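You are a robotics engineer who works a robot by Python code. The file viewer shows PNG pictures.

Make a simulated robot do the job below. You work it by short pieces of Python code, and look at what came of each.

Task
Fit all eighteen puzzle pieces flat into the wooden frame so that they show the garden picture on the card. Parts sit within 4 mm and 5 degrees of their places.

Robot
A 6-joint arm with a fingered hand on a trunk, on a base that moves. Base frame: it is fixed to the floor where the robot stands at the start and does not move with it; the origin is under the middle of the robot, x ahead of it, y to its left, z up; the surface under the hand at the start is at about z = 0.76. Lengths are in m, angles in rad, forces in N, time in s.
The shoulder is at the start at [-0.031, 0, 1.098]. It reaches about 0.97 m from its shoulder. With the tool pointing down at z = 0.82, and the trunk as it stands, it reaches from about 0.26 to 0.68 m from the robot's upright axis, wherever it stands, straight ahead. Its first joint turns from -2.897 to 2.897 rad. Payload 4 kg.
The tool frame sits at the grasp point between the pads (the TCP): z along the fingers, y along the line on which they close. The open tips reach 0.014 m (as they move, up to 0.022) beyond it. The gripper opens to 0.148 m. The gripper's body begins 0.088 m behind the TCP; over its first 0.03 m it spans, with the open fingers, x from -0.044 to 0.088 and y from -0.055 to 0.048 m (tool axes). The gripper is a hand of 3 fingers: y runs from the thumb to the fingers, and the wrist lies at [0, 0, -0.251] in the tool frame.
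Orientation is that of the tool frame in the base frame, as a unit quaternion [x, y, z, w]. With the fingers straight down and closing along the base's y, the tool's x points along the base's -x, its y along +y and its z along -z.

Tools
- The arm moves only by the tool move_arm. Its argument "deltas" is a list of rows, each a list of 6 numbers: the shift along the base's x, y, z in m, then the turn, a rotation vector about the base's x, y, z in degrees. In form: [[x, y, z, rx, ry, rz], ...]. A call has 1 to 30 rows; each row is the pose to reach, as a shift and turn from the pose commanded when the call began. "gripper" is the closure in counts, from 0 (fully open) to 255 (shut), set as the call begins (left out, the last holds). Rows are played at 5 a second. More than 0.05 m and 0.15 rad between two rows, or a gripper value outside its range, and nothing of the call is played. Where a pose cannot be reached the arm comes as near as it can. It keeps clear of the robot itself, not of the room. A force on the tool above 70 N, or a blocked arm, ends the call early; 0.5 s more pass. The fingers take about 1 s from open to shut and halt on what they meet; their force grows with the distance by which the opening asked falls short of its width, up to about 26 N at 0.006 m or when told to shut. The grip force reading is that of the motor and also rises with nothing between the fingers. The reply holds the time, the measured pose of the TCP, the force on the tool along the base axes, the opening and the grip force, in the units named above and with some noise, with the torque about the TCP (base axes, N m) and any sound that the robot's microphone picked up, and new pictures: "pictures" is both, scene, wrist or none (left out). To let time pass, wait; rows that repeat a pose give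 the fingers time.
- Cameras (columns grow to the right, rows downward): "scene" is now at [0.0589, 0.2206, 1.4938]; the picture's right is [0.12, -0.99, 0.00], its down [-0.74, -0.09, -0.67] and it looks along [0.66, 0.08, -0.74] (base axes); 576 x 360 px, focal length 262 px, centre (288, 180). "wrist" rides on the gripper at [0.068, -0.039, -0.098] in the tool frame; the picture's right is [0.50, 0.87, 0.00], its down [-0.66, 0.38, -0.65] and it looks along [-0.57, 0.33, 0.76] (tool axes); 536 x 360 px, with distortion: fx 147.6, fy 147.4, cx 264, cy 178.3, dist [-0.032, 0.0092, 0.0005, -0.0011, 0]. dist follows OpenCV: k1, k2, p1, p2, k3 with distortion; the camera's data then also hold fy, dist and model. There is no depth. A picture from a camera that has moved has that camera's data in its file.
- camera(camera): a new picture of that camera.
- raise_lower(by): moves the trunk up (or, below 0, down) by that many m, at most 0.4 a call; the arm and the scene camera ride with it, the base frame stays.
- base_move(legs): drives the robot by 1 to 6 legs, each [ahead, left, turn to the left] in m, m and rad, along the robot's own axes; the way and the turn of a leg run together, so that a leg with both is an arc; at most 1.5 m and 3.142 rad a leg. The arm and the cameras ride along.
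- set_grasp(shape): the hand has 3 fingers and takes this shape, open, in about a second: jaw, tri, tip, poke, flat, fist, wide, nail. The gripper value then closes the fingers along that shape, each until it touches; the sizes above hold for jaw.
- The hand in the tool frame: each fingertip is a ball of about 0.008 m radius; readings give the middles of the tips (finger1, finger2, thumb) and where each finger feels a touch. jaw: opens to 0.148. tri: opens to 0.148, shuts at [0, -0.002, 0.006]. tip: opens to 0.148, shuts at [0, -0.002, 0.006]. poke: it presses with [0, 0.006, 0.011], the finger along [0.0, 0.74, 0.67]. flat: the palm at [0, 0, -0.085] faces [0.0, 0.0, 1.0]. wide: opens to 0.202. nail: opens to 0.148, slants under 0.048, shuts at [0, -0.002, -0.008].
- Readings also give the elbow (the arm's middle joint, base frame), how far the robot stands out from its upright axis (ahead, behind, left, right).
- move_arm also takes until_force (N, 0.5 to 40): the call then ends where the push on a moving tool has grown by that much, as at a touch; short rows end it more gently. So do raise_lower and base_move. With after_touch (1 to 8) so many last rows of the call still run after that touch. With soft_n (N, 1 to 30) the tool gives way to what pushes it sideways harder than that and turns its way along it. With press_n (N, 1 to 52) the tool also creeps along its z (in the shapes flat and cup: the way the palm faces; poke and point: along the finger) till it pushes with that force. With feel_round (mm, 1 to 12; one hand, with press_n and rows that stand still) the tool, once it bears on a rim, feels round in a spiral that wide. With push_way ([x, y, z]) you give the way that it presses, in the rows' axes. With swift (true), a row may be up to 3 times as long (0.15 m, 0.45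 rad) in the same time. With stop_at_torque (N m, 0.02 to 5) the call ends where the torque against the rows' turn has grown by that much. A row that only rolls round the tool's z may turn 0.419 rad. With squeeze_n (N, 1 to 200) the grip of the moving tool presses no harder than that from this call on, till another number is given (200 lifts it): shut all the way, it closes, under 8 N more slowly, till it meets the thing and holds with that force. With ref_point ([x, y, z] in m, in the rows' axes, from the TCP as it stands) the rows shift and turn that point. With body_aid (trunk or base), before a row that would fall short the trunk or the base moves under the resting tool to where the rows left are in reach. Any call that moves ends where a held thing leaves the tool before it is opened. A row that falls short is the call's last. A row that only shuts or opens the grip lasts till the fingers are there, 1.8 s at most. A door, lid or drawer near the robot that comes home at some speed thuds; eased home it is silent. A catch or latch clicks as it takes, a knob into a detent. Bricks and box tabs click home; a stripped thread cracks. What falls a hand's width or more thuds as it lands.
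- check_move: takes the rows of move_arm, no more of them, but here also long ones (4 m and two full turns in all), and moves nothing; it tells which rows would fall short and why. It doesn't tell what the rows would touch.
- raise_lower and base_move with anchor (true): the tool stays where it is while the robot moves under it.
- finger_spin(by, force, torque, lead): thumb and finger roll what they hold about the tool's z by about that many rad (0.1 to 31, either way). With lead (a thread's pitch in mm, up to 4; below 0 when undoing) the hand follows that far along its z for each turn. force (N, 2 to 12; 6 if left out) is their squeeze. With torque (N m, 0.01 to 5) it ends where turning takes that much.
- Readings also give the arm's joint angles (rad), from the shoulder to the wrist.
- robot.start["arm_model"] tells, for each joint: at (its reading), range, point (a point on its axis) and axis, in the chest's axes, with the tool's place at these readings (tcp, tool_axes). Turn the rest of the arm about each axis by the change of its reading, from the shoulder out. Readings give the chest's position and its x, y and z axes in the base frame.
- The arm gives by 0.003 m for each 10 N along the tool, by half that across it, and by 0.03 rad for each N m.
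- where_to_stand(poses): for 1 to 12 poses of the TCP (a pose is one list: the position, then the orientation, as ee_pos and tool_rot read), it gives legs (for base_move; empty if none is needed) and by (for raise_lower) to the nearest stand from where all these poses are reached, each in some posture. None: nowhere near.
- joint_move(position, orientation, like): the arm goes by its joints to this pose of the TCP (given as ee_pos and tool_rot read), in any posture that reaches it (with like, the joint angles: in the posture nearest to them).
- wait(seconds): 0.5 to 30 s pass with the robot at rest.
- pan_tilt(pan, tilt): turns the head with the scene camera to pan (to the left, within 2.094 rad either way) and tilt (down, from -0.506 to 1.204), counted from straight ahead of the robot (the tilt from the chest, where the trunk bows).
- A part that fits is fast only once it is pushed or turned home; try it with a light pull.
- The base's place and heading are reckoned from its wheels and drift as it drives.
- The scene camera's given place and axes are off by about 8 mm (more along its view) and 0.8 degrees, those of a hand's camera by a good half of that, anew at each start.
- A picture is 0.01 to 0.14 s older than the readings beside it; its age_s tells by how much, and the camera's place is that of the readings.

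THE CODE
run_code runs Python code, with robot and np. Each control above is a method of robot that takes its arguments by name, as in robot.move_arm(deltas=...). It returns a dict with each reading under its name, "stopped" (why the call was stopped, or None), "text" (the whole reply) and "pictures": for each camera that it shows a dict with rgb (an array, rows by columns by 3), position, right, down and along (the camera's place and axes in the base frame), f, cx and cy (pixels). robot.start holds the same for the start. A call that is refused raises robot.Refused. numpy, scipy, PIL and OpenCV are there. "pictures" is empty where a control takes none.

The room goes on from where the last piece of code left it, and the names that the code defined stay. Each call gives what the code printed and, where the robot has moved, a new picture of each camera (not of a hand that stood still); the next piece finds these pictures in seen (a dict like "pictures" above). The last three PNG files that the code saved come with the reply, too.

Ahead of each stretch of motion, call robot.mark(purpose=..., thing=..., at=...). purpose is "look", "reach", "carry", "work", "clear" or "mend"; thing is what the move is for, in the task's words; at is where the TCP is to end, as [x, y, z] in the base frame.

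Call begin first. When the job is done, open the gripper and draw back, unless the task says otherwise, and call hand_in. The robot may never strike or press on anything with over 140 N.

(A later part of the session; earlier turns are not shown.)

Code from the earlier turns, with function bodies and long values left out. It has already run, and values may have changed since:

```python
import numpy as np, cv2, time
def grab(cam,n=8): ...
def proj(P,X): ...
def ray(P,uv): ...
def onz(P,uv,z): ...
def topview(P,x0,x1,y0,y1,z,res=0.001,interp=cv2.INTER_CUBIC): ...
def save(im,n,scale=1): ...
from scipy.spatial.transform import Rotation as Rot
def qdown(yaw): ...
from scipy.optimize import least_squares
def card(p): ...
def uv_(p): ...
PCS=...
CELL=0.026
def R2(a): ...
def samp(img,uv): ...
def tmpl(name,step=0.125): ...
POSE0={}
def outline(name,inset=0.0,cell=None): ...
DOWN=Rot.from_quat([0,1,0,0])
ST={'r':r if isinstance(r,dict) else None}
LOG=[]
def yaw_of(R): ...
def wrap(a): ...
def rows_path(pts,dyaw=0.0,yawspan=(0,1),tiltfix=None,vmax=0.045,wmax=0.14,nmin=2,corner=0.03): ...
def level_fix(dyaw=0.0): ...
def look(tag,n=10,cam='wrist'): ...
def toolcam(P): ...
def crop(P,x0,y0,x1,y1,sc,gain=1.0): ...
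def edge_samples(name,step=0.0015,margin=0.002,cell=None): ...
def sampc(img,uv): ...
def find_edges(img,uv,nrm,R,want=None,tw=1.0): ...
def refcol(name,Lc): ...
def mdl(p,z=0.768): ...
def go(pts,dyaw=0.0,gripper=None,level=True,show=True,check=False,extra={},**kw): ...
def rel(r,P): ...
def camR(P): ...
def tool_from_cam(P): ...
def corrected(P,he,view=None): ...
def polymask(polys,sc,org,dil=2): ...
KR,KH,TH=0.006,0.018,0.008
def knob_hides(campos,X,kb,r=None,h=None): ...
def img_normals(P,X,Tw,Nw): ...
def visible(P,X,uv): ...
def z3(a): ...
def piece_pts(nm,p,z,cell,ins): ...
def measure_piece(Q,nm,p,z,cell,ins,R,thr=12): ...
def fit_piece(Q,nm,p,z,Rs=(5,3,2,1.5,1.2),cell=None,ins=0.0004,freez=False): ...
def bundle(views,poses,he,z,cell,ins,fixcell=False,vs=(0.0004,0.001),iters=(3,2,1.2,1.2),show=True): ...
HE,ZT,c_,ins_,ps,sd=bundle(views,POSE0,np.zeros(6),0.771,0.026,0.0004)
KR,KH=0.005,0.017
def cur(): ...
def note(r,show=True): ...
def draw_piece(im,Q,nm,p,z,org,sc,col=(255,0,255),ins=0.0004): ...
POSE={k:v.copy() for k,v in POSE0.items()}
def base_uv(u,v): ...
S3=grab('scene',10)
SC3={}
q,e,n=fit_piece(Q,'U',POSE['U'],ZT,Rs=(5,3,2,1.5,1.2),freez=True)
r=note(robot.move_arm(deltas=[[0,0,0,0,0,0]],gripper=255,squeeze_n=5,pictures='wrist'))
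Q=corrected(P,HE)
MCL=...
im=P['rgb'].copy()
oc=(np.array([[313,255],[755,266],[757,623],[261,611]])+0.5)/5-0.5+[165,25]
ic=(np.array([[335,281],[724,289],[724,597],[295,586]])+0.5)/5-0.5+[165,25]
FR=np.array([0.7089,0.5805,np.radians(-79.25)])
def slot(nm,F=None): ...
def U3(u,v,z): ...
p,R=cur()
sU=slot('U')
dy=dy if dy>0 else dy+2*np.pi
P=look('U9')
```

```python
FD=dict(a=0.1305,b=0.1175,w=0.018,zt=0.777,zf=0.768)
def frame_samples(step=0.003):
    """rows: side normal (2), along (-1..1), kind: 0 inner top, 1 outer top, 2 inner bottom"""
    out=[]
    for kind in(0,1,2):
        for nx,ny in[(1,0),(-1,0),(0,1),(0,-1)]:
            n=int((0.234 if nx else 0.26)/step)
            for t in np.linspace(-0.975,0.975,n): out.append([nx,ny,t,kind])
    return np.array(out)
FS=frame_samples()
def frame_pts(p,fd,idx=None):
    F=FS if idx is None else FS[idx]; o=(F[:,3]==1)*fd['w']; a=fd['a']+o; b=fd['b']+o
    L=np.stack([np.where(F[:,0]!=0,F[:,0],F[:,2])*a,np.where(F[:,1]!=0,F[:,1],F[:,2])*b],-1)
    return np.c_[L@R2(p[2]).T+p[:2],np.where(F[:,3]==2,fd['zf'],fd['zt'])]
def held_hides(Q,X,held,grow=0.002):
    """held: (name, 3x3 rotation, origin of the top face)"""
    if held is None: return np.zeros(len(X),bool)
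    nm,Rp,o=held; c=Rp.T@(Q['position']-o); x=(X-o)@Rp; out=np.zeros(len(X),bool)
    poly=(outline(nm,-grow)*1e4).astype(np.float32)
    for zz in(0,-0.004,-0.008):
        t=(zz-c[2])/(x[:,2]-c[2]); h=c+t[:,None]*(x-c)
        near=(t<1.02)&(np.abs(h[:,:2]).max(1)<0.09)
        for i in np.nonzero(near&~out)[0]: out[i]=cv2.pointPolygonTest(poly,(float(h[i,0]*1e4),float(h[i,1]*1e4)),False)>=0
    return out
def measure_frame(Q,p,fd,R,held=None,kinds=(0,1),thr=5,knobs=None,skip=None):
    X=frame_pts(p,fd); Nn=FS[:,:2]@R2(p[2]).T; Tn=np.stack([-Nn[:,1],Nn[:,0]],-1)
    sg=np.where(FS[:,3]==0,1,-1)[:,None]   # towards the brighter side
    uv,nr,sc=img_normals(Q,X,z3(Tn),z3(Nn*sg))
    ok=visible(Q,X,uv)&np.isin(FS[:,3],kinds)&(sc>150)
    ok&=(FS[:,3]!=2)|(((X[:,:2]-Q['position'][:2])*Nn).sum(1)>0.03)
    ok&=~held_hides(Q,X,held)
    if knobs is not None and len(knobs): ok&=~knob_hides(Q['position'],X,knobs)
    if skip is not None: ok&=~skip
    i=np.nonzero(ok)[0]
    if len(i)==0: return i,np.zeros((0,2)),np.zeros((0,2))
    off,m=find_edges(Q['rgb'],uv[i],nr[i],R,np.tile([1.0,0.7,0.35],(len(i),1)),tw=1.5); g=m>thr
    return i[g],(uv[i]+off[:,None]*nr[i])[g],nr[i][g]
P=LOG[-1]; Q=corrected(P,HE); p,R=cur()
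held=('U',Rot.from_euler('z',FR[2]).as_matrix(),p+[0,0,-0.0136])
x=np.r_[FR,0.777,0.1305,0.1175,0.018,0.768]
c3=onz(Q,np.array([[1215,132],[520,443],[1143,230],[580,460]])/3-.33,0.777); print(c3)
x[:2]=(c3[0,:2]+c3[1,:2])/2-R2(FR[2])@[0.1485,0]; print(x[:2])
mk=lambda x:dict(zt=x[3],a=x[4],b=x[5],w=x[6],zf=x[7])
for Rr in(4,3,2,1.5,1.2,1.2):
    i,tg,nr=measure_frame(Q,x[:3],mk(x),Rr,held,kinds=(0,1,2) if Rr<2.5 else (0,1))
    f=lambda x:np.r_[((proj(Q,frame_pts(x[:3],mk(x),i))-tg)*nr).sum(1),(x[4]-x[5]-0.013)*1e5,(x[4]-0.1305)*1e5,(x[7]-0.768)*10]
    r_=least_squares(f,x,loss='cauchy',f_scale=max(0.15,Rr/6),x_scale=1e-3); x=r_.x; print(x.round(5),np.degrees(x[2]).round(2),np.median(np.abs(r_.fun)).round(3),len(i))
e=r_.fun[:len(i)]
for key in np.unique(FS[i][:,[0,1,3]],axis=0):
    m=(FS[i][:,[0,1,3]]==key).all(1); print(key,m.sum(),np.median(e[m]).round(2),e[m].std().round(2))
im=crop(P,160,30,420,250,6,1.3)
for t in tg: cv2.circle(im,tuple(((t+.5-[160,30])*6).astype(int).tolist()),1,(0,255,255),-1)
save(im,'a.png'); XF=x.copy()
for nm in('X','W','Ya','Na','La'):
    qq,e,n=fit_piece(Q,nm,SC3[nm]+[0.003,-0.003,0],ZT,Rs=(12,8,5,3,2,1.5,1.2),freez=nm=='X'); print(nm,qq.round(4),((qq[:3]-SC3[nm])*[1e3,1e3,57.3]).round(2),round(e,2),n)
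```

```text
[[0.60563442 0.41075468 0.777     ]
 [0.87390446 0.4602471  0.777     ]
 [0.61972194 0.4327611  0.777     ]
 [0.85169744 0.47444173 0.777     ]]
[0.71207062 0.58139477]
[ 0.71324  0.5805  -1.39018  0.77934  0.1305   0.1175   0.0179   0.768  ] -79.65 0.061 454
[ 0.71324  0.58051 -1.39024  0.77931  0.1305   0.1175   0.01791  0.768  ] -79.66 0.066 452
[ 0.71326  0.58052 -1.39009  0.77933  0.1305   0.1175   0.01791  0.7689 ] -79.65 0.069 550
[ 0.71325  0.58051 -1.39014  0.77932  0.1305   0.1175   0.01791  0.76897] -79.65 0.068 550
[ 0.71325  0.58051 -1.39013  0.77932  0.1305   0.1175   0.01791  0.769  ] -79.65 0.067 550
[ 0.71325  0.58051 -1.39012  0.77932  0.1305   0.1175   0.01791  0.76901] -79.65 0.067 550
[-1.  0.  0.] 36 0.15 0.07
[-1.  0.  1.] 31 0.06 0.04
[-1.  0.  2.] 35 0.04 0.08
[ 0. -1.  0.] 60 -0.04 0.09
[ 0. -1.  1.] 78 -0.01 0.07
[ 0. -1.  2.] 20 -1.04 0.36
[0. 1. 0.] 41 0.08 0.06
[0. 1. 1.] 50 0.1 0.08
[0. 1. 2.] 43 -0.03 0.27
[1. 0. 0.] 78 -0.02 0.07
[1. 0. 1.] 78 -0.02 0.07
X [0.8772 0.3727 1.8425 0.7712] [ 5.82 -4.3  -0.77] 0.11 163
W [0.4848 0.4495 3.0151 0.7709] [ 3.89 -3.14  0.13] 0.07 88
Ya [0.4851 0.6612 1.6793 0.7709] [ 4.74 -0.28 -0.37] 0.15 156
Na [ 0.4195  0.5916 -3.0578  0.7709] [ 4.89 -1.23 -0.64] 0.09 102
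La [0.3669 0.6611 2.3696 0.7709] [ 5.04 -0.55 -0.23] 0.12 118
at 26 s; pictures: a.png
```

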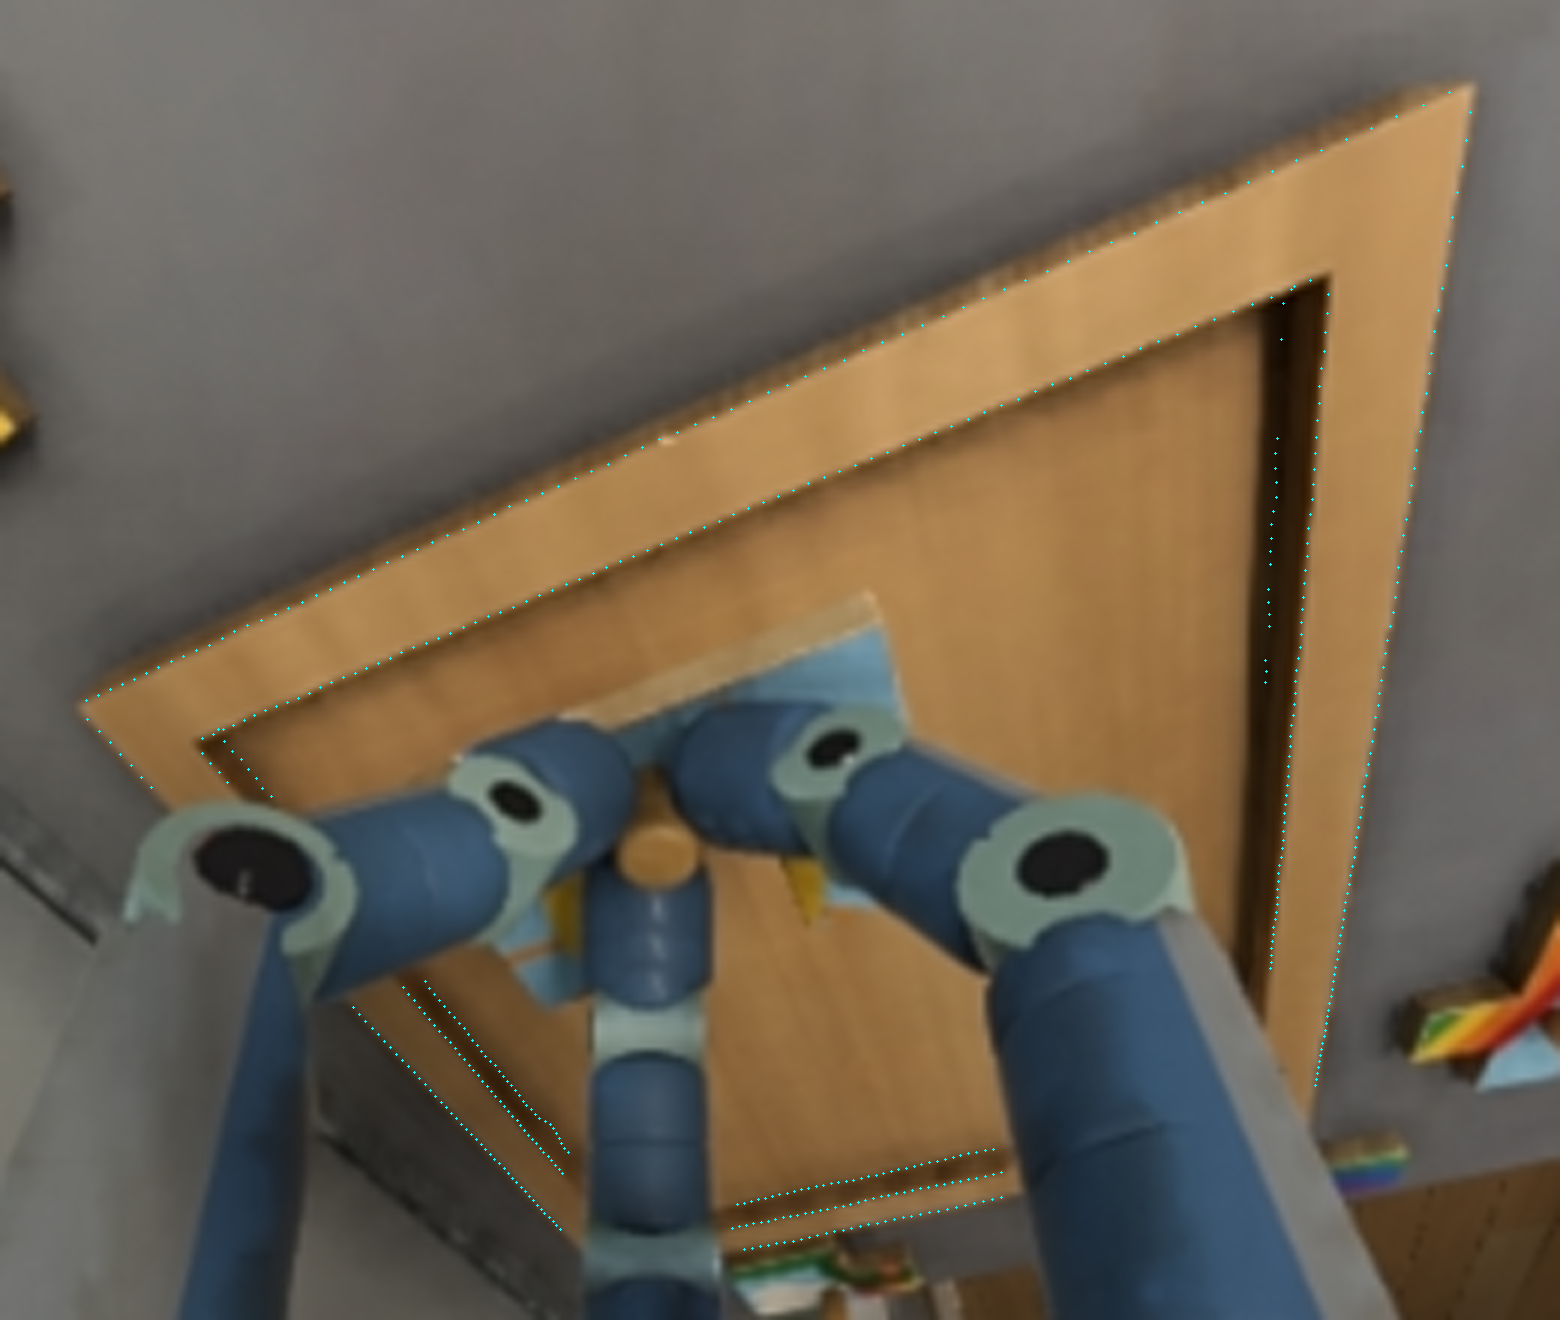

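```python
src=r'''
INS=0.00035
OWNER={c:nm for nm in PCS for c in PCS[nm][0]}
def base_model(nm):
    Pn,N,T,S=edge_samples(nm,step=0.0013,margin=0.0018); k=PCS[nm][1]; o=Pn-N*0.3
    nb=np.array([OWNER.get((int(round(k[0]-y)),int(round(k[1]+x))),'wall') for x,y in o])
    return dict(L=np.c_[Pn*CELL+N*INS,np.zeros(len(Pn))],N=z3(N),T=z3(T),want=refcol(nm,Pn+N*0.12)*1.1,kind=np.zeros(len(Pn),int),nb=nb)
def add_samples(M,L,N,want,kind):
    T=np.stack([N[:,1],-N[:,0],0*N[:,0]],-1)
    for k,v in dict(L=L,N=N,T=T,want=want,kind=np.full(len(L),kind),nb=np.full(len(L),'none')).items(): M[k]=np.concatenate([M[k],v])
def pRo(v): return (Rot.from_rotvec([v[4],v[5],0])*Rot.from_euler('z',v[3])).as_matrix(),np.asarray(v[:3])
def v6(p,z): return np.array([p[0],p[1],z,p[2],0,0.])
def inside(nm,xy,margin):
    poly=(outline(nm)*1e4).astype(np.float32)
    return np.array([cv2.pointPolygonTest(poly,(float(a*1e4),float(b*1e4)),True) for a,b in xy])*1e-4>margin
def learn_texture(nm,Q,v,others=None,thr=13):
    """adds the printed edges that this picture shows to the piece's model"""
    M=MODEL[nm]; Rp,o=pRo(v); w=np.c_[outline(nm),np.zeros(len(outline(nm)))]@Rp.T+o; b=proj(Q,w)
    x0,y0=np.clip(b.min(0)-3,3,[530,354]).astype(int); x1,y1=np.clip(b.max(0)+4,4,[532,356]).astype(int)
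    im=Q['rgb'].astype(np.float32); gx=cv2.Scharr(im,-1,1,0)/32; gy=cv2.Scharr(im,-1,0,1)/32
    A=(gx*gx).sum(-1);B=(gx*gy).sum(-1);C=(gy*gy).sum(-1); ang=0.5*np.arctan2(2*B,A-C); rt=np.sqrt((A-C)**2+4*B*B); mag=np.sqrt((A+C+rt)/2)
    yy,xx=np.mgrid[y0:y1,x0:x1]; yy=yy.ravel(); xx=xx.ravel(); k=mag[yy,xx]>thr; yy,xx=yy[k],xx[k]
    if len(yy)==0: return 0
    nr=np.stack([np.cos(ang[yy,xx]),np.sin(ang[yy,xx])],-1); uv=np.stack([xx,yy],-1).astype(float)
    off,m=find_edges(im,uv,nr,1.0,tw=0.7); k=(np.abs(off)<0.55)&(m>thr); uv=(uv+off[:,None]*nr)[k]; nr=nr[k]; m=m[k]
    if len(uv)==0: return 0
    def back(uv):
        r=ray(Q,uv); t=((o-Q['position'])@Rp[:,2])/(r@Rp[:,2]); return Q['position']+t[:,None]*r
    X=back(uv); tg=np.stack([-nr[:,1],nr[:,0]],-1); L=(X-o)@Rp; T=(back(uv+tg*.2)-X)@Rp; T/=np.linalg.norm(T,axis=1,keepdims=True)
    N=np.stack([-T[:,1],T[:,0],0*T[:,0]],-1); d=(back(uv+nr)-X)@Rp; N*=np.sign((N*d).sum(1))[:,None]; px=np.abs((N*d).sum(1))
    a,b_=sampc(im,uv+nr*1.1),sampc(im,uv-nr*1.1); want=a-b_
    chroma=np.linalg.norm(a/np.linalg.norm(a,axis=1,keepdims=True)-b_/np.linalg.norm(b_,axis=1,keepdims=True),axis=1)
    k=visible(Q,X,uv)&visible(Q,X,uv+nr*2)&visible(Q,X,uv-nr*2)&(px<0.0019)&(chroma>0.06)&~knob_hides(Q['position'],X,[o],r=KR+0.002)
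    if others is not None and len(others): k&=~knob_hides(Q['position'],X,others,r=KR+0.002)
    k&=inside(nm,L[:,:2],0.0005+2*np.maximum(px,0.001))
    old=M['L'][M['kind']==1]; oldN=M['N'][M['kind']==1]; keep=[]
    for i in np.nonzero(k)[0][np.argsort(-m[k])]:
        if len(old) and ((np.linalg.norm(old-L[i],axis=1)<0.0011)).any(): continue
        keep.append(i); old=np.r_[old,L[i:i+1]]
    if keep: add_samples(M,L[keep],N[keep],want[keep],1)
    return len(keep)
def new_model(nm):
    M=base_model(nm); a=np.radians(np.arange(0,360,15)); n=np.stack([np.cos(a),np.sin(a),0*a],-1)
    add_samples(M,n*KRT+[0,0,KH],-n,np.tile([1,.7,.3],(len(a),1)),2); return M
def measure_model(Q,nm,v,R,mode,held=None,knobs=None,placed=(),thr=7):
    M=MODEL[nm]; Rp,o=pRo(v); X=M['L']@Rp.T+o; Nw=M['N']@Rp.T
    if ((o-Q['position'])@Q['along'])<0.02: return np.zeros(0,int),np.zeros((0,2)),np.zeros((0,2))
    uv,nr,sc=img_normals(Q,X,M['T']@Rp.T,Nw); ok=visible(Q,X,uv)&(sc>200)
    top=M['kind']==2
    ok&=top|~knob_hides(Q['position'],X,[o])
    cd=Q['position'][:2]-o[:2]; cd/=np.linalg.norm(cd)
    ok&=~top|((mode=='held')&(Nw[:,:2]@cd>-0.1))
    if knobs is not None and len(knobs): ok&=~knob_hides(Q['position'],X,knobs)
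    if mode!='held': ok&=~held_hides(Q,X,held)
    if mode=='placed': ok&=~np.isin(M['nb'],list(placed)+['wall'])
    if mode=='seated': ok&=~np.isin(M['nb'],list(placed)+['wall'])
    i=np.nonzero(ok)[0]
    if len(i)==0: return i,np.zeros((0,2)),np.zeros((0,2))
    want=M['want'][i].copy(); out=M['kind'][i]==0
    if mode=='table': want[out]-=np.array([75,68,55])
    else:
        ins_=sampc(Q['rgb'],uv[i]+nr[i]*(R+1)); outs=sampc(Q['rgb'],uv[i]-nr[i]*(1.3)); g=np.median(np.linalg.norm(ins_[out],axis=1)/np.linalg.norm(want[out],axis=1)) if out.any() else 1
        want[out]=(want*g-outs)[out] if R<2 else (want*g-np.array([95,68,35]))[out]
    off,m=find_edges(Q['rgb'],uv[i],nr[i],R,want,tw=0.8); g=m>thr
    return i[g],(uv[i]+off[:,None]*nr[i])[g],nr[i][g]
def rob(e,s): return np.sign(e)*s*np.sqrt(np.log1p((e/s)**2))
def frame_skip(placed):
    X=frame_pts([0,0,0],FD)[:,:2]-FS[:,:2]*0.01; c=np.floor(X[:,0]/CELL+5).astype(int); r=np.floor(4.5-X[:,1]/CELL).astype(int)
    return (FS[:,3]!=1)&np.array([OWNER.get((a,b)) in placed for a,b in zip(r,c)])
def solve(P,held=None,use=None,Rs=(4,2.5,1.6,1.2,1.2),view0=None,frame=True,vsig=(0.002,0.003),loose=(),maxd=0.33):
    """held=(name, v6 in the tool's level frame, sigmas). Gives the view's correction, the pieces' poses and the held piece's pose, in the map"""
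    he=P.get('he',HE); p,Rt=tool_from_cam(P); view0=VIEW0.copy() if view0 is None else np.array(view0,float)
    names=[n for n in (use if use is not None else MAP) if (held is None or n!=held[0]) and np.linalg.norm(MAP[n][:2]-P['position'][:2])<maxd]
    placed=[n for n in PLACED if held is None or n!=held[0]]
    zz={n:(FD['zf']+TH if n in placed else ZT) for n in MAP}
    x0=np.r_[view0,np.concatenate([MAP[n] for n in names]) if names else []]; sg=np.r_[[vsig[0]]*3,[vsig[1]]*3,np.concatenate([SIG[n] if n not in loose else [.003,.003,.05] for n in names]) if names else []]
    oh=len(x0)
    if held is not None: x0=np.r_[x0,held[1]]; sg=np.r_[sg,held[2]]
    def hworld(x):
        D=Rot.from_rotvec(x[3:6]); Rl=(D*Rt*DOWN.inv()).as_matrix(); Rp,o=pRo(x[oh:]); Rw=Rl@Rp; ow=p+x[:3]+Rl@o
        th=np.arctan2(Rw[1,0]-Rw[0,1],Rw[0,0]+Rw[1,1]); tl=Rot.from_matrix(Rw@Rot.from_euler('z',-th).as_matrix()).as_rotvec(); return np.r_[ow,th,tl[:2]]
    x=x0.copy(); skip=frame_skip(placed)
    for R in Rs:
        Q=corrected(P,he,x[:6]); hh=None; Ms=[]
        kn={n:np.r_[MAP[n][:2],zz[n]] for n in MAP if held is None or n!=held[0]}
        if held is not None:
            hv=hworld(x); hh=(held[0],)+pRo(hv); Ms.append(('held',held[0],oh)+measure_model(Q,held[0],hv,min(R,2.5),'held' if not P.get('seated') else 'seated',placed=placed))
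        for j,n in enumerate(names):
            near=[k for m_,k in kn.items() if m_!=n and np.linalg.norm(k[:2]-MAP[n][:2])<0.11]
            m=measure_model(Q,n,v6(x[6+3*j:9+3*j],zz[n]),R,'placed' if n in placed else 'table',hh,np.array(near),placed)
            if len(m[0])>=8: Ms.append(('piece',n,6+3*j)+m)
        if frame: Ms.append(('frame','FR',0)+measure_frame(Q,FR,FD,R,hh,knobs=np.array(list(kn.values())),skip=skip))
        def parts(x):
            Q=corrected(P,he,x[:6]); out=[]
            for kind,n,a,i,tg,nr in Ms:
                if kind=='frame': X=frame_pts(FR,FD,i)
                elif kind=='held': Rp,o=pRo(hworld(x)); X=MODEL[n]['L'][i]@Rp.T+o
                else: L=MODEL[n]['L'][i]; X=np.c_[L[:,:2]@R2(x[a+2]).T+x[a:a+2],L[:,2]+zz[n]]
                out.append(((proj(Q,X)-tg)*nr).sum(1))
            return out
        s_=max(0.2,(R-1)/3)
        r_=least_squares(lambda x:np.r_[rob(np.concatenate(parts(x)),s_)/0.4,(x-x0)/sg],x,x_scale=1e-3,max_nfev=25); x=r_.x
    sd=np.sqrt(np.diag(np.linalg.pinv(r_.jac.T@r_.jac))); E=parts(x)
    out=dict(view=x[:6],vsd=sd[:6],Q=corrected(P,he,x[:6]),pieces={n:x[6+3*j:9+3*j] for j,n in enumerate(names)},psd={n:sd[6+3*j:9+3*j] for j,n in enumerate(names)},Ms=Ms,E=E,zz=zz,
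      stat={m[1]:(int((np.abs(e)<0.4).sum()),len(e),round(float(np.median(np.abs(e))),2) if len(e) else 0) for m,e in zip(Ms,E)},tcp=p+x[:3],Rt=Rot.from_rotvec(x[3:6])*Rt)
    if held is not None: out.update(held=x[oh:],hsd=sd[oh:],hw=hworld(x),hname=held[0])
    return out
def to_hand(S,v):
    Rl=(S['Rt']*DOWN.inv()).as_matrix(); Rp,o=pRo(v); Rw=Rl.T@Rp; th=np.arctan2(Rw[1,0]-Rw[0,1],Rw[0,0]+Rw[1,1])
    return np.r_[Rl.T@(o-S['tcp']),th,Rot.from_matrix(Rw@Rot.from_euler('z',-th).as_matrix()).as_rotvec()[:2]]
def show(S,box=(170,70,370,230),sc=7,gain=1.3,fn='a.png',extra=None):
    Q=S['Q']; im=crop(Q,*box,sc,gain); org=np.array(box[:2])
    for m,e in zip(S['Ms'],S['E']):
        for t,ee in zip(m[4],e): cv2.circle(im,tuple(((t+.5-org)*sc).astype(int).tolist()),1,(255,0,0) if abs(ee)>0.4 else ((0,255,0) if m[0]=='held' else (0,255,255)),-1)
    if extra: extra(im,org,sc)
    if fn: save(im,fn)
    return im
def report(S):
    print('view',(S['view']*1e3).round(1),'+-',(S['vsd']*1e3).round(1),S['stat'])
    if 'held' in S: print('held',(S['held'][:3]*1e3).round(2),np.degrees(S['held'][3:]).round(2),'+-',(S['hsd'][:3]*1e3).round(2),np.degrees(S['hsd'][3:]).round(2))
'''
exec(src)
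KRT=0.005
MODEL={nm:new_model(nm) for nm in PCS}; PLACED=[]; VIEW0=np.zeros(6)
FR=XF[:3].copy(); FD=dict(a=0.1305,b=0.1175,w=0.0179,zt=0.7793,zf=0.769)
SC3['I']=POSE0['I']+[-0.002,0.002,0]; SC3['Lb']=POSE0['Lb']+[-0.002,0.002,0]; SC3['Pb']=SC3['Pb']+[0.001,-0.012,0]
for nm in SC3: SC3[nm]=fit_piece(S3,nm,SC3[nm],ZT,Rs=(2,1.5,1.2,1.2))[0][:3]
MAP={nm:SC3[nm]+[0.005,-0.003,-0.005] for nm in SC3}; MAP['U']=POSE['U'].copy(); SIG={nm:np.array([.003,.003,.03]) for nm in PCS}
tags={P['tag']:P for P in LOG}
for t,m0 in[('U1',ps['U']),('U2',ps['U']),('U6',POSE['U']),('U7',POSE['U'])]:
    MAP['U']=m0.copy(); S=solve(tags[t],use=['U'],frame=False,vsig=(0.001,0.002)); report(S); v=v6(S['pieces']['U'],ZT)
    print(t,'learned',learn_texture('U',S['Q'],v),'in hand',(to_hand(S,v)*1e3).round(2))
    # knob top
    Rp,o=pRo(v); M=MODEL['U']; k2=M['kind']==2; X=M['L'][k2]@Rp.T+o; uv,nr,sc=img_normals(S['Q'],X,M['T'][k2]@Rp.T,M['N'][k2]@Rp.T); off,m=find_edges(S['Q']['rgb'],uv,nr,2,M['want'][k2],tw=.5); tg=uv+off[:,None]*nr
    f=lambda y:((proj(S['Q'],(-M['N'][k2]*y[0]+[0,0,y[1]])@Rp.T+o)-tg)*nr).sum(1)[m>15]
    rr=least_squares(f,[0.005,0.017],loss='cauchy',f_scale=.2,x_scale=1e-3); print('   knob r,h',(rr.x*1e3).round(2),np.median(np.abs(rr.fun)).round(2),len(rr.fun))
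H0=to_hand(S,v)
S=solve(tags['U7'],use=['U'],frame=False,vsig=(0.001,0.002)); show(S,(190,100,350,220),9)
```

```text
view [ 0.1 -0.1 -1.   0.2  0.1  0. ] +- [0.9 0.9 0.4 1.9 2.  2. ] {'U': (195, 195, 0.04)}
U1 learned 122 in hand [ 1.7050e+01  4.0000e+00 -1.1839e+02  2.9237e+03 -1.0200e+00 -1.0700e+00]
   knob r,h [ 4.95 14.56] 0.1 22
view [-0.  -0.  -0.1 -0.5  0.2 -0. ] +- [0.9 0.9 0.3 1.9 2.  2. ] {'U': (190, 203, 0.08)}
U2 learned 21 in hand [ 1.64000e+00  2.01000e+00 -5.99000e+01 -2.27074e+03  5.96000e+00
  3.82000e+00]
   knob r,h [ 5.37 16.9 ] 0.14 23
view [ 0.1  0.  -1.  -0.2  0.1  0. ] +- [0.9 0.9 0.3 1.9 1.9 2. ] {'U': (150, 163, 0.08)}
U6 learned 4 in hand [-7.80000e-01 -5.00000e-01 -3.55500e+01 -2.22754e+03 -2.01000e+00
 -1.43000e+00]
   knob r,h [ 5.37 16.63] 0.15 22
view [ 0.  -0.  -0.9  0.1 -0.2 -0. ] +- [0.9 0.9 0.2 1.9 1.8 2. ] {'U': (163, 190, 0.12)}
U7 learned 12 in hand [-7.30000e-01  1.27000e+00 -1.39500e+01 -2.22265e+03 -2.41000e+00
 -1.36000e+00]
   knob r,h [ 5.49 16.56] 0.11 24
at 26 s; pictures: a.png
```

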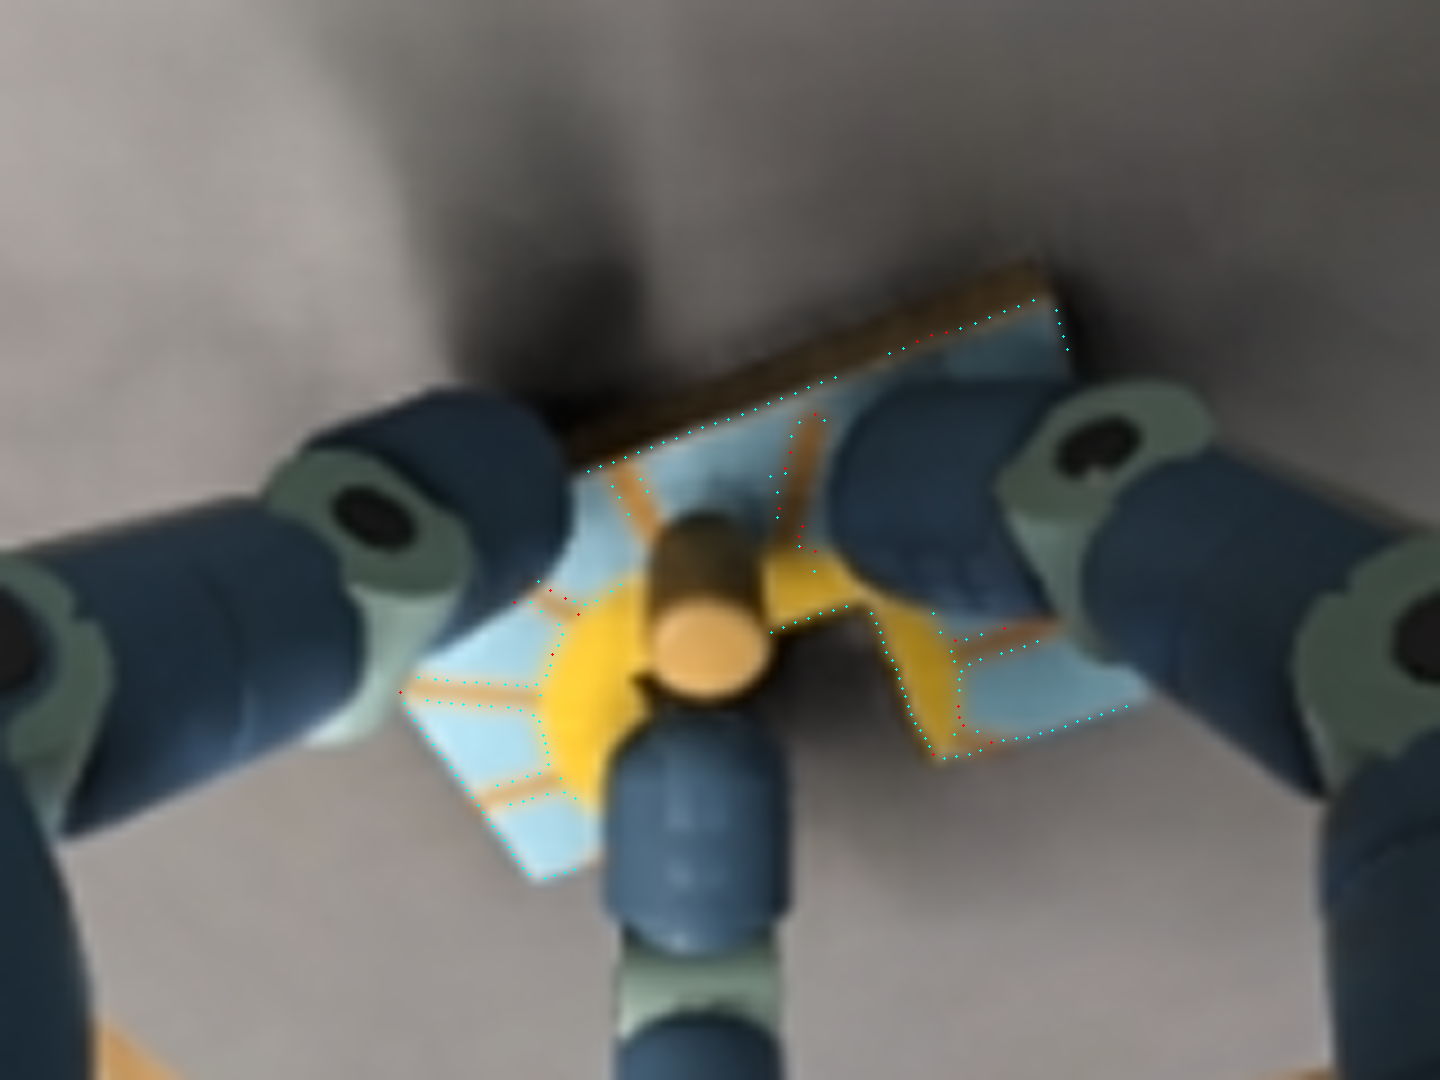

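```python
np.set_printoptions(suppress=True,linewidth=200)
KRT=0.0054; KR=0.0055; KH=0.0167
MODEL={nm:new_model(nm) for nm in PCS}
for t,m0 in[('U7',POSE['U']),('U6',POSE['U']),('U2',ps['U'])]:
    MAP['U']=m0.copy(); S=solve(tags[t],use=['U'],frame=False,vsig=(0.001,0.002)); v=v6(S['pieces']['U'],ZT)
    print(t,'learned',learn_texture('U',S['Q'],v),'in hand',(to_hand(S,v)*1e3).round(2))
    if t=='U7': H0=to_hand(S,v)
HS=np.array([.0015,.0015,.0005,.03,.012,.012])
S8=solve(tags['U8'],held=('U',H0,HS),use=[],frame=False,vsig=(1e-5,1e-5)); report(S8); show(S8,(190,100,350,220),7,fn='a.png')
t0=time.time(); S9=solve(tags['U9'],held=('U',S8['held'],HS),maxd=0.45); report(S9); print(time.time()-t0); show(S9,(190,100,350,220),7,fn='b.png')
for n in S9['pieces']: print(n,((S9['pieces'][n]-MAP[n])*[1e3,1e3,57.3]).round(2),(S9['psd'][n]*[1e3,1e3,57.3]).round(2))
```

```text
U7 learned 76 in hand [   -0.85     1.27   -13.86 -2222.52    -2.34    -1.44]
U6 learned 23 in hand [   -0.79    -0.47   -35.59 -2227.62    -2.      -1.67]
U2 learned 17 in hand [    1.61     2.07   -59.99 -2271.06     5.94     3.44]
view [0. 0. 0. 0. 0. 0.] +- [0. 0. 0. 0. 0. 0.] {'U': (79, 89, 0.1)}
held [ -0.6    1.94 -13.68] [-127.88   -0.3    -0.12] +- [0.16 0.17 0.33] [0.21 0.36 0.34]
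view [ 0.1  0.1  0.  -0.6  0.5  0.3] +- [0.2 0.1 0.1 0.6 0.8 0.5] {'U': (87, 97, 0.09), 'I': (23, 24, 0.05), 'W': (100, 106, 0.07), 'Na': (134, 142, 0.09), 'Ya': (186, 198, 0.13), 'X': (196, 201, 0.1), 'Pa': (31, 54, 0.18), 'FR': (452, 452, 0.06)}
held [ -0.09   2.67 -14.04] [-126.75   -0.61    0.21] +- [0.16 0.19 0.36] [0.24 0.55 0.36]
9.858146667480469
I [ 1.87  3.06 -0.76] [0.55 1.39 1.42]
W [-0.86  0.9   0.1 ] [0.2  0.14 0.15]
Na [-0.46  2.01 -0.11] [0.34 0.27 0.23]
Ya [ 0.59  2.81 -0.4 ] [0.23 0.36 0.19]
X [ 1.71 -0.98 -0.29] [0.19 0.1  0.08]
Za [0. 0. 0.] [3.   3.   1.72]
Pa [ 2.88  0.5  -1.41] [0.59 2.96 0.76]
Fb [0. 0. 0.] [3.   3.   1.72]
Pb [0. 0. 0.] [3.   3.   1.72]
T [0. 0. 0.] [3.   3.   1.72]
Zb [0. 0. 0.] [3.   3.   1.72]
Lb [0. 0. 0.] [3.   3.   1.72]
V [0. 0. 0.] [3.   3.   1.72]
Nb [0. 0. 0.] [3.   3.   1.72]
at 26 s; pictures: a.png, b.png
```

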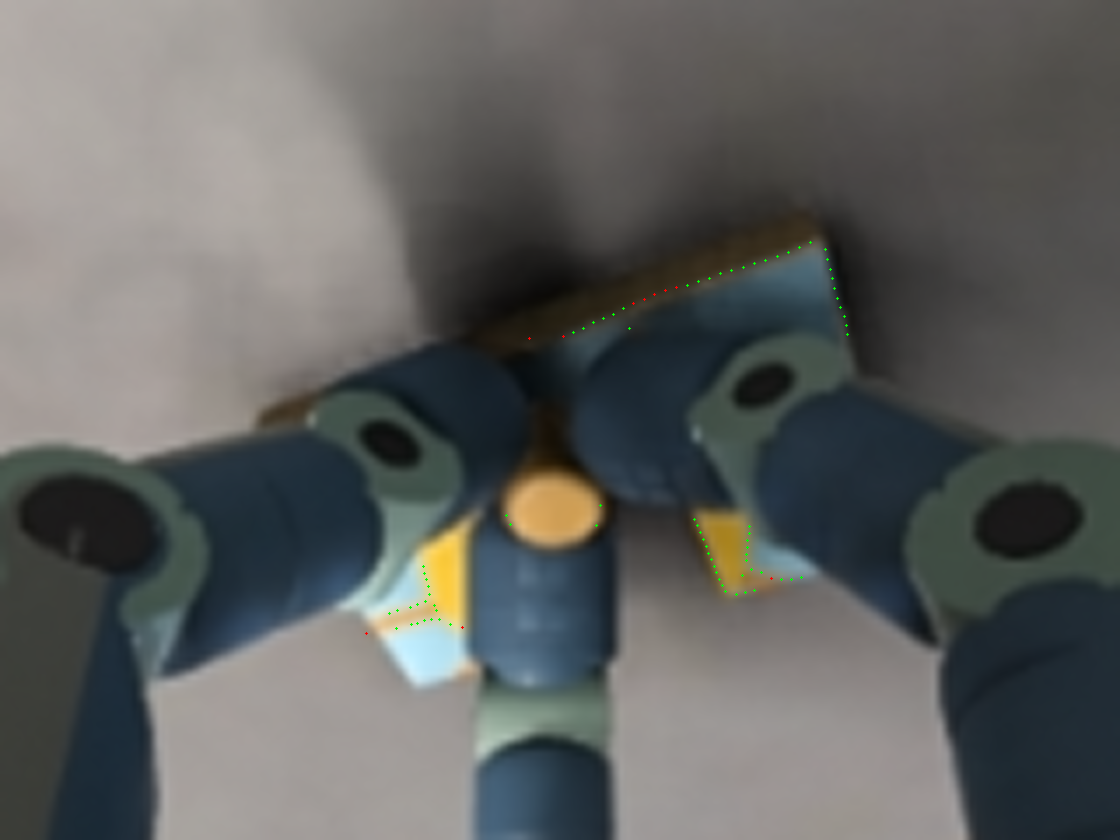

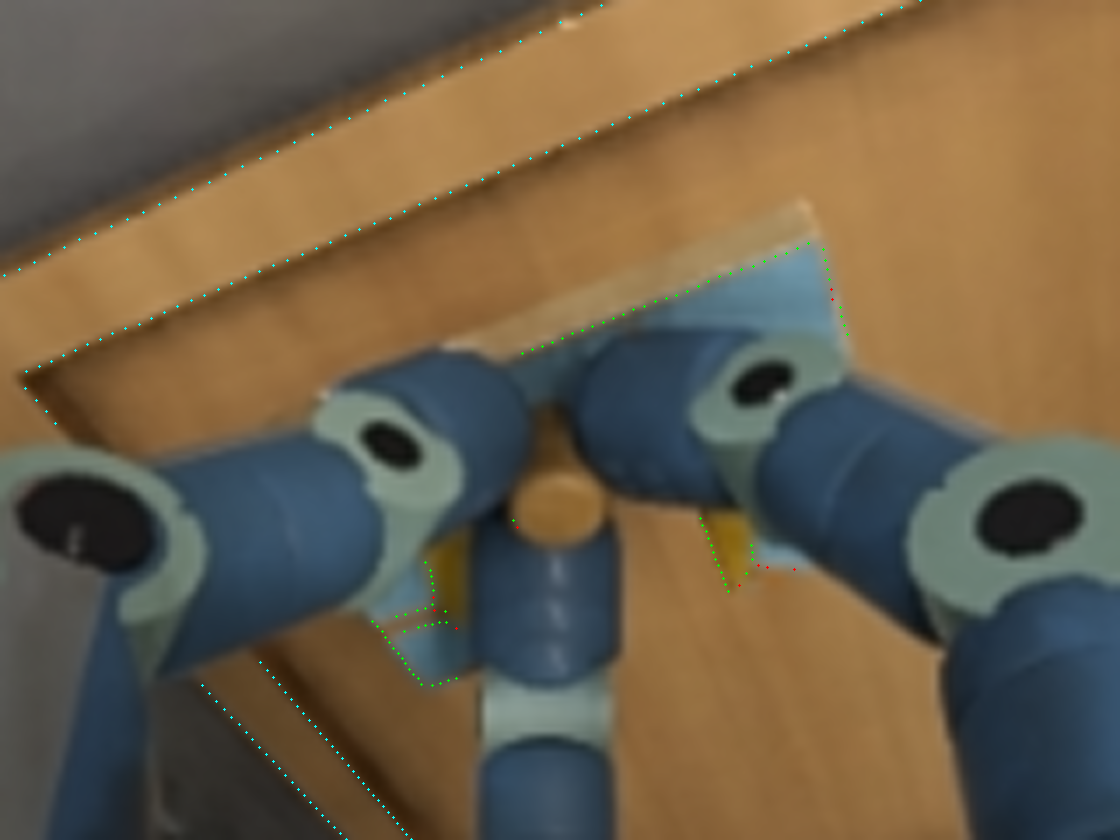

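```python
src=src.replace("ok=visible(Q,X,uv)&(sc>200)\n    top=M['kind']==2","top=M['kind']==2; ok=(visible(Q,X,uv)|top)&(sc>200)")
src=src.replace("""want[out]=(want*g-outs)[out] if R<2 else (want*g-np.array([95,68,35]))[out]""","""want[out]=(sampc(Q['rgb'],uv[i]+nr[i]*1.6)-sampc(Q['rgb'],uv[i]-nr[i]*1.6)+1e-3)[out] if R<2 else (want*g-np.array([70,50,25])*g)[out]""")
exec(src)
S9=solve(tags['U9'],held=('U',S8['held'],HS),maxd=0.45); report(S9)
def commit(S,floor=(.0002,.0002,.003)):
    for n,q in S['pieces'].items():
        if n in S['stat'] and S['stat'][n][0]>=25 and S['stat'][n][0]>0.7*S['stat'][n][1]: MAP[n]=q.copy(); SIG[n]=np.maximum(np.minimum(SIG[n],S['psd'][n]*2),floor)
commit(S9)
def aim(S,off=(0,0),ztop=None,dth=0,tiltgain=1.0):
    """TCP shift and turn that bring the held piece to its place (+off in the frame's axes) with its top at ztop"""
    h=S['hw']; sl=slot(S['hname']); o=np.r_[sl[:2]+R2(sl[2])@np.array(off),ztop if ztop is not None else h[2]]
    D=Rot.from_euler('z',wrap(sl[2]+dth-h[3]))*Rot.from_rotvec([-h[4]*tiltgain,-h[5]*tiltgain,0])
    return o-D.apply(h[:3]-S['tcp'])-S['tcp'],D
def err(S):
    h=S['hw']; sl=slot(S['hname']); e=R2(-sl[2])@(h[:2]-sl[:2])
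    print('%s off its place: X %.2f Y %.2f mm, turn %.2f deg, underside %.2f mm over the floor, tilt %.2f %.2f deg'%(S['hname'],e[0]*1e3,e[1]*1e3,np.degrees(wrap(h[3]-sl[2])),(h[2]-TH-FD['zf'])*1e3,*np.degrees(h[4:6])))
    return np.r_[e,wrap(h[3]-sl[2])]
err(S9)
d,D=aim(S9,(-0.0015,-0.0015),FD['zt']+TH+0.003,tiltgain=0.6); p,R=cur(); rv=D.as_rotvec()
rows=rows_path([p+[d[0],d[1],-0.02],p+d],rv[2],tiltfix=[rv[0],rv[1],0],vmax=0.03)
print(robot.check_move(deltas=rows)['text'].split('\n')[0])
note(robot.move_arm(deltas=rows,pictures='wrist'))
P=look('U10'); P['mask']=MCL
S=solve(P,held=('U',S9['held'],HS)); report(S); err(S); show(S,(130,50,410,250),6)
```

```text
view [ 0.1  0.1  0.  -0.6  0.5  0.3] +- [0.2 0.1 0.1 0.6 0.8 0.5] {'U': (96, 111, 0.11), 'I': (23, 24, 0.05), 'W': (100, 106, 0.07), 'Na': (134, 142, 0.09), 'Ya': (186, 198, 0.13), 'X': (196, 201, 0.1), 'Pa': (31, 54, 0.18), 'FR': (452, 452, 0.06)}
held [ -0.11   2.77 -14.21] [-126.89   -0.56   -0.01] +- [0.16 0.16 0.31] [0.2  0.45 0.29]
U off its place: X 0.55 Y -67.99 mm, turn 0.94 deg, underside 65.41 mm over the floor, tilt -0.51 -0.26 deg
every row is in reach
t 27.4 stop None tcp [0.811  0.4781 0.8051] yaw 47.02 tilt [-1.6  3.9] ee-cam [ 0.3  0.8 -0.7] F [-0.1, 0.0, 0.0] T [0.01, 0.01, 0.01] gap 0.0083 grip 5.1 q [-0.225, 1.002, 0.0, 1.007, -0.033, 0.983, -1.937]
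   >> ['touch: [[0.0058, 0.0028, 0.0061], [-0.0044, 0.0031, 0.0056], [0.0015, -0.0051, 0.0062]]']
view [ 0.1  0.5 -1.2  1.   3.1  2.1] +- [0.1 0.1 0.1 0.4 0.6 0.4] {'U': (92, 110, 0.15), 'X': (119, 119, 0.08), 'FR': (418, 423, 0.06)}
held [ -0.53   2.59 -14.  ] [-127.42   -0.74    0.15] +- [0.15 0.15 0.27] [0.19 0.34 0.25]
U off its place: X -1.04 Y -2.10 mm, turn -0.63 deg, underside 12.88 mm over the floor, tilt -0.34 -0.17 deg
at 27 s; pictures: scene, wrist, a.png
```

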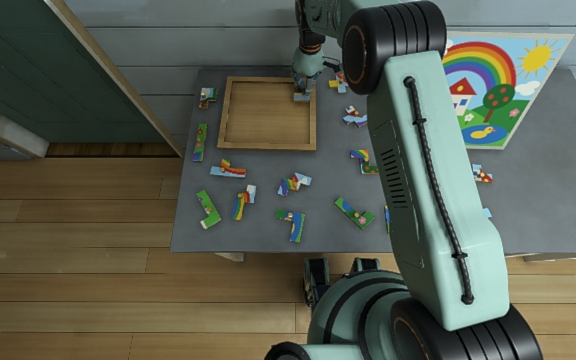

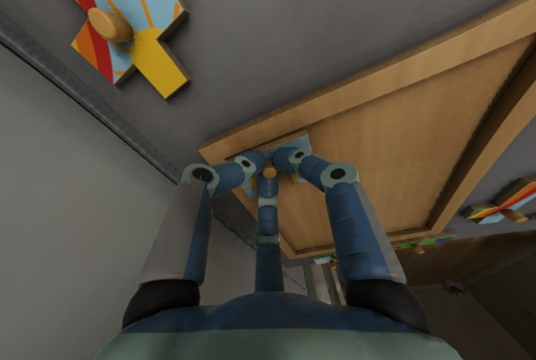

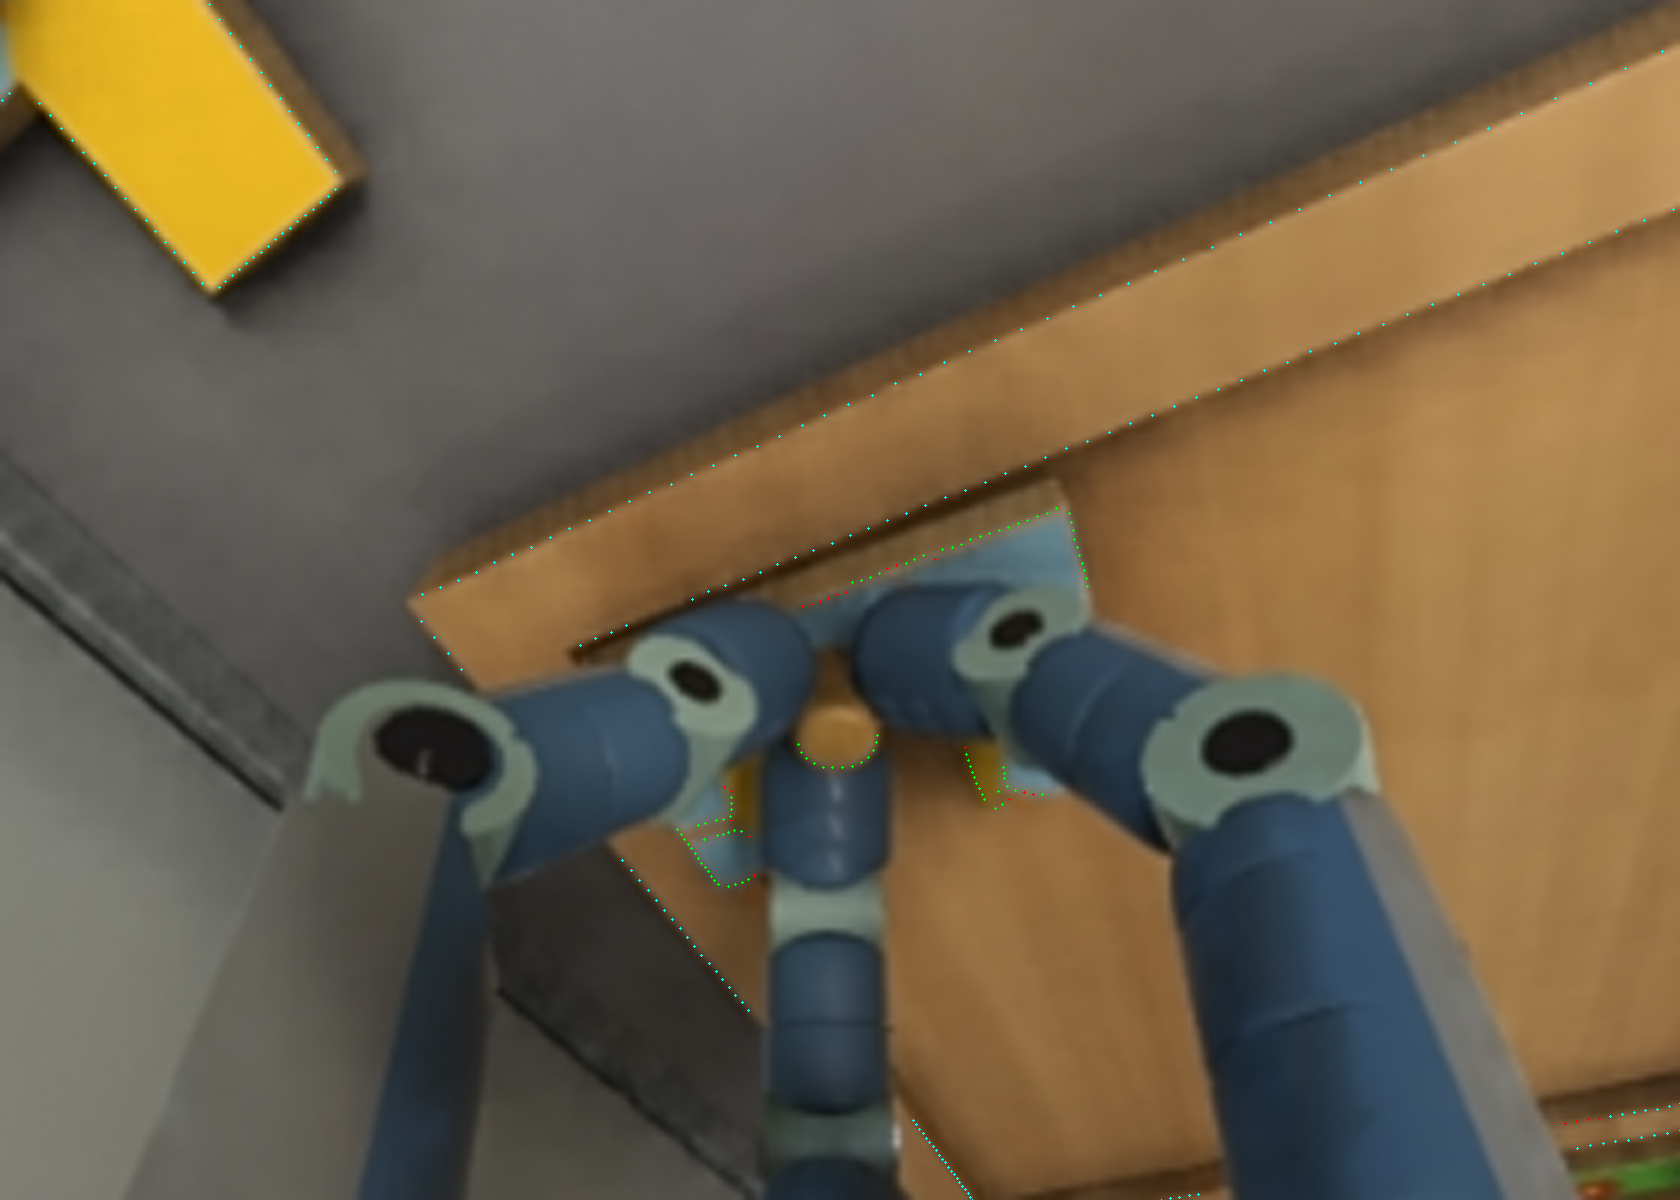

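```python
def step(S,off=(0,0),under=0.0,guard=2.0,tiltgain=0.5,dth=0,first=0.25,show_=True,**kw):
    d,D=aim(S,off,FD['zf']+TH+under,dth,tiltgain); rv=np.degrees(D.as_rotvec())
    rows=[[d[0],d[1],d[2]*first,*rv],[*d,*rv]] if abs(d[2])>0.004 else [[*d,*rv]]
    print('cmd',(d*1e3).round(2),rv.round(2))
    if guard: kw['until_force']=guard
    return note(robot.move_arm(deltas=np.round(rows,5).tolist(),pictures='wrist',**kw),show_)
def held_look(tag,S,sig=None,**kw):
    P=look(tag); P['mask']=MCL
    S2=solve(P,held=(S['hname'],S['held'],HS if sig is None else sig),view0=S['view'],**kw); report(S2); err(S2); P['S']=S2; return S2
step(S,(-0.0008,-0.001),0.0035)
S=held_look('U11',S); show(S,(190,100,350,220),9)
```

```text
cmd [ 1.17 -0.06 -9.39] [0.17 0.09 0.63]
t 28.3 stop None tcp [0.8108 0.4794 0.7949] yaw 47.60 tilt [-3.3  4.7] ee-cam [ 0.9 -0.4 -1.6] F [-1.2, 0.3, -0.4] T [0.0, 0.0, 0.01] gap 0.0083 grip 4.9 q [-0.223, 1.023, 0.0, 0.997, -0.033, 0.972, -1.948]
   >> ['touch: [[0.0066, 0.0033, 0.0058], [-0.0048, 0.0038, 0.0059], [0.0006, -0.0051, 0.006]]']
code14:41: RuntimeWarning: invalid value encountered in cast
  i=np.clip(np.round(uv).astype(int),0,[P['rgb'].shape[1]-1,P['rgb'].shape[0]-1]); ok&=~P['mask'][i[:,1],i[:,0]]
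view [ 1.2 -0.4 -1.   0.7  0.2  0.6] +- [0.1 0.1 0.1 0.4 0.6 0.4] {'U': (105, 112, 0.08), 'X': (109, 115, 0.11), 'FR': (387, 397, 0.07)}
held [ -0.44   2.66 -14.09] [-127.47   -0.56    0.29] +- [0.14 0.15 0.27] [0.17 0.35 0.24]
U off its place: X -1.26 Y -1.01 mm, turn -0.19 deg, underside 2.78 mm over the floor, tilt -0.28 -0.02 deg
at 28 s; pictures: scene, wrist, a.png
```

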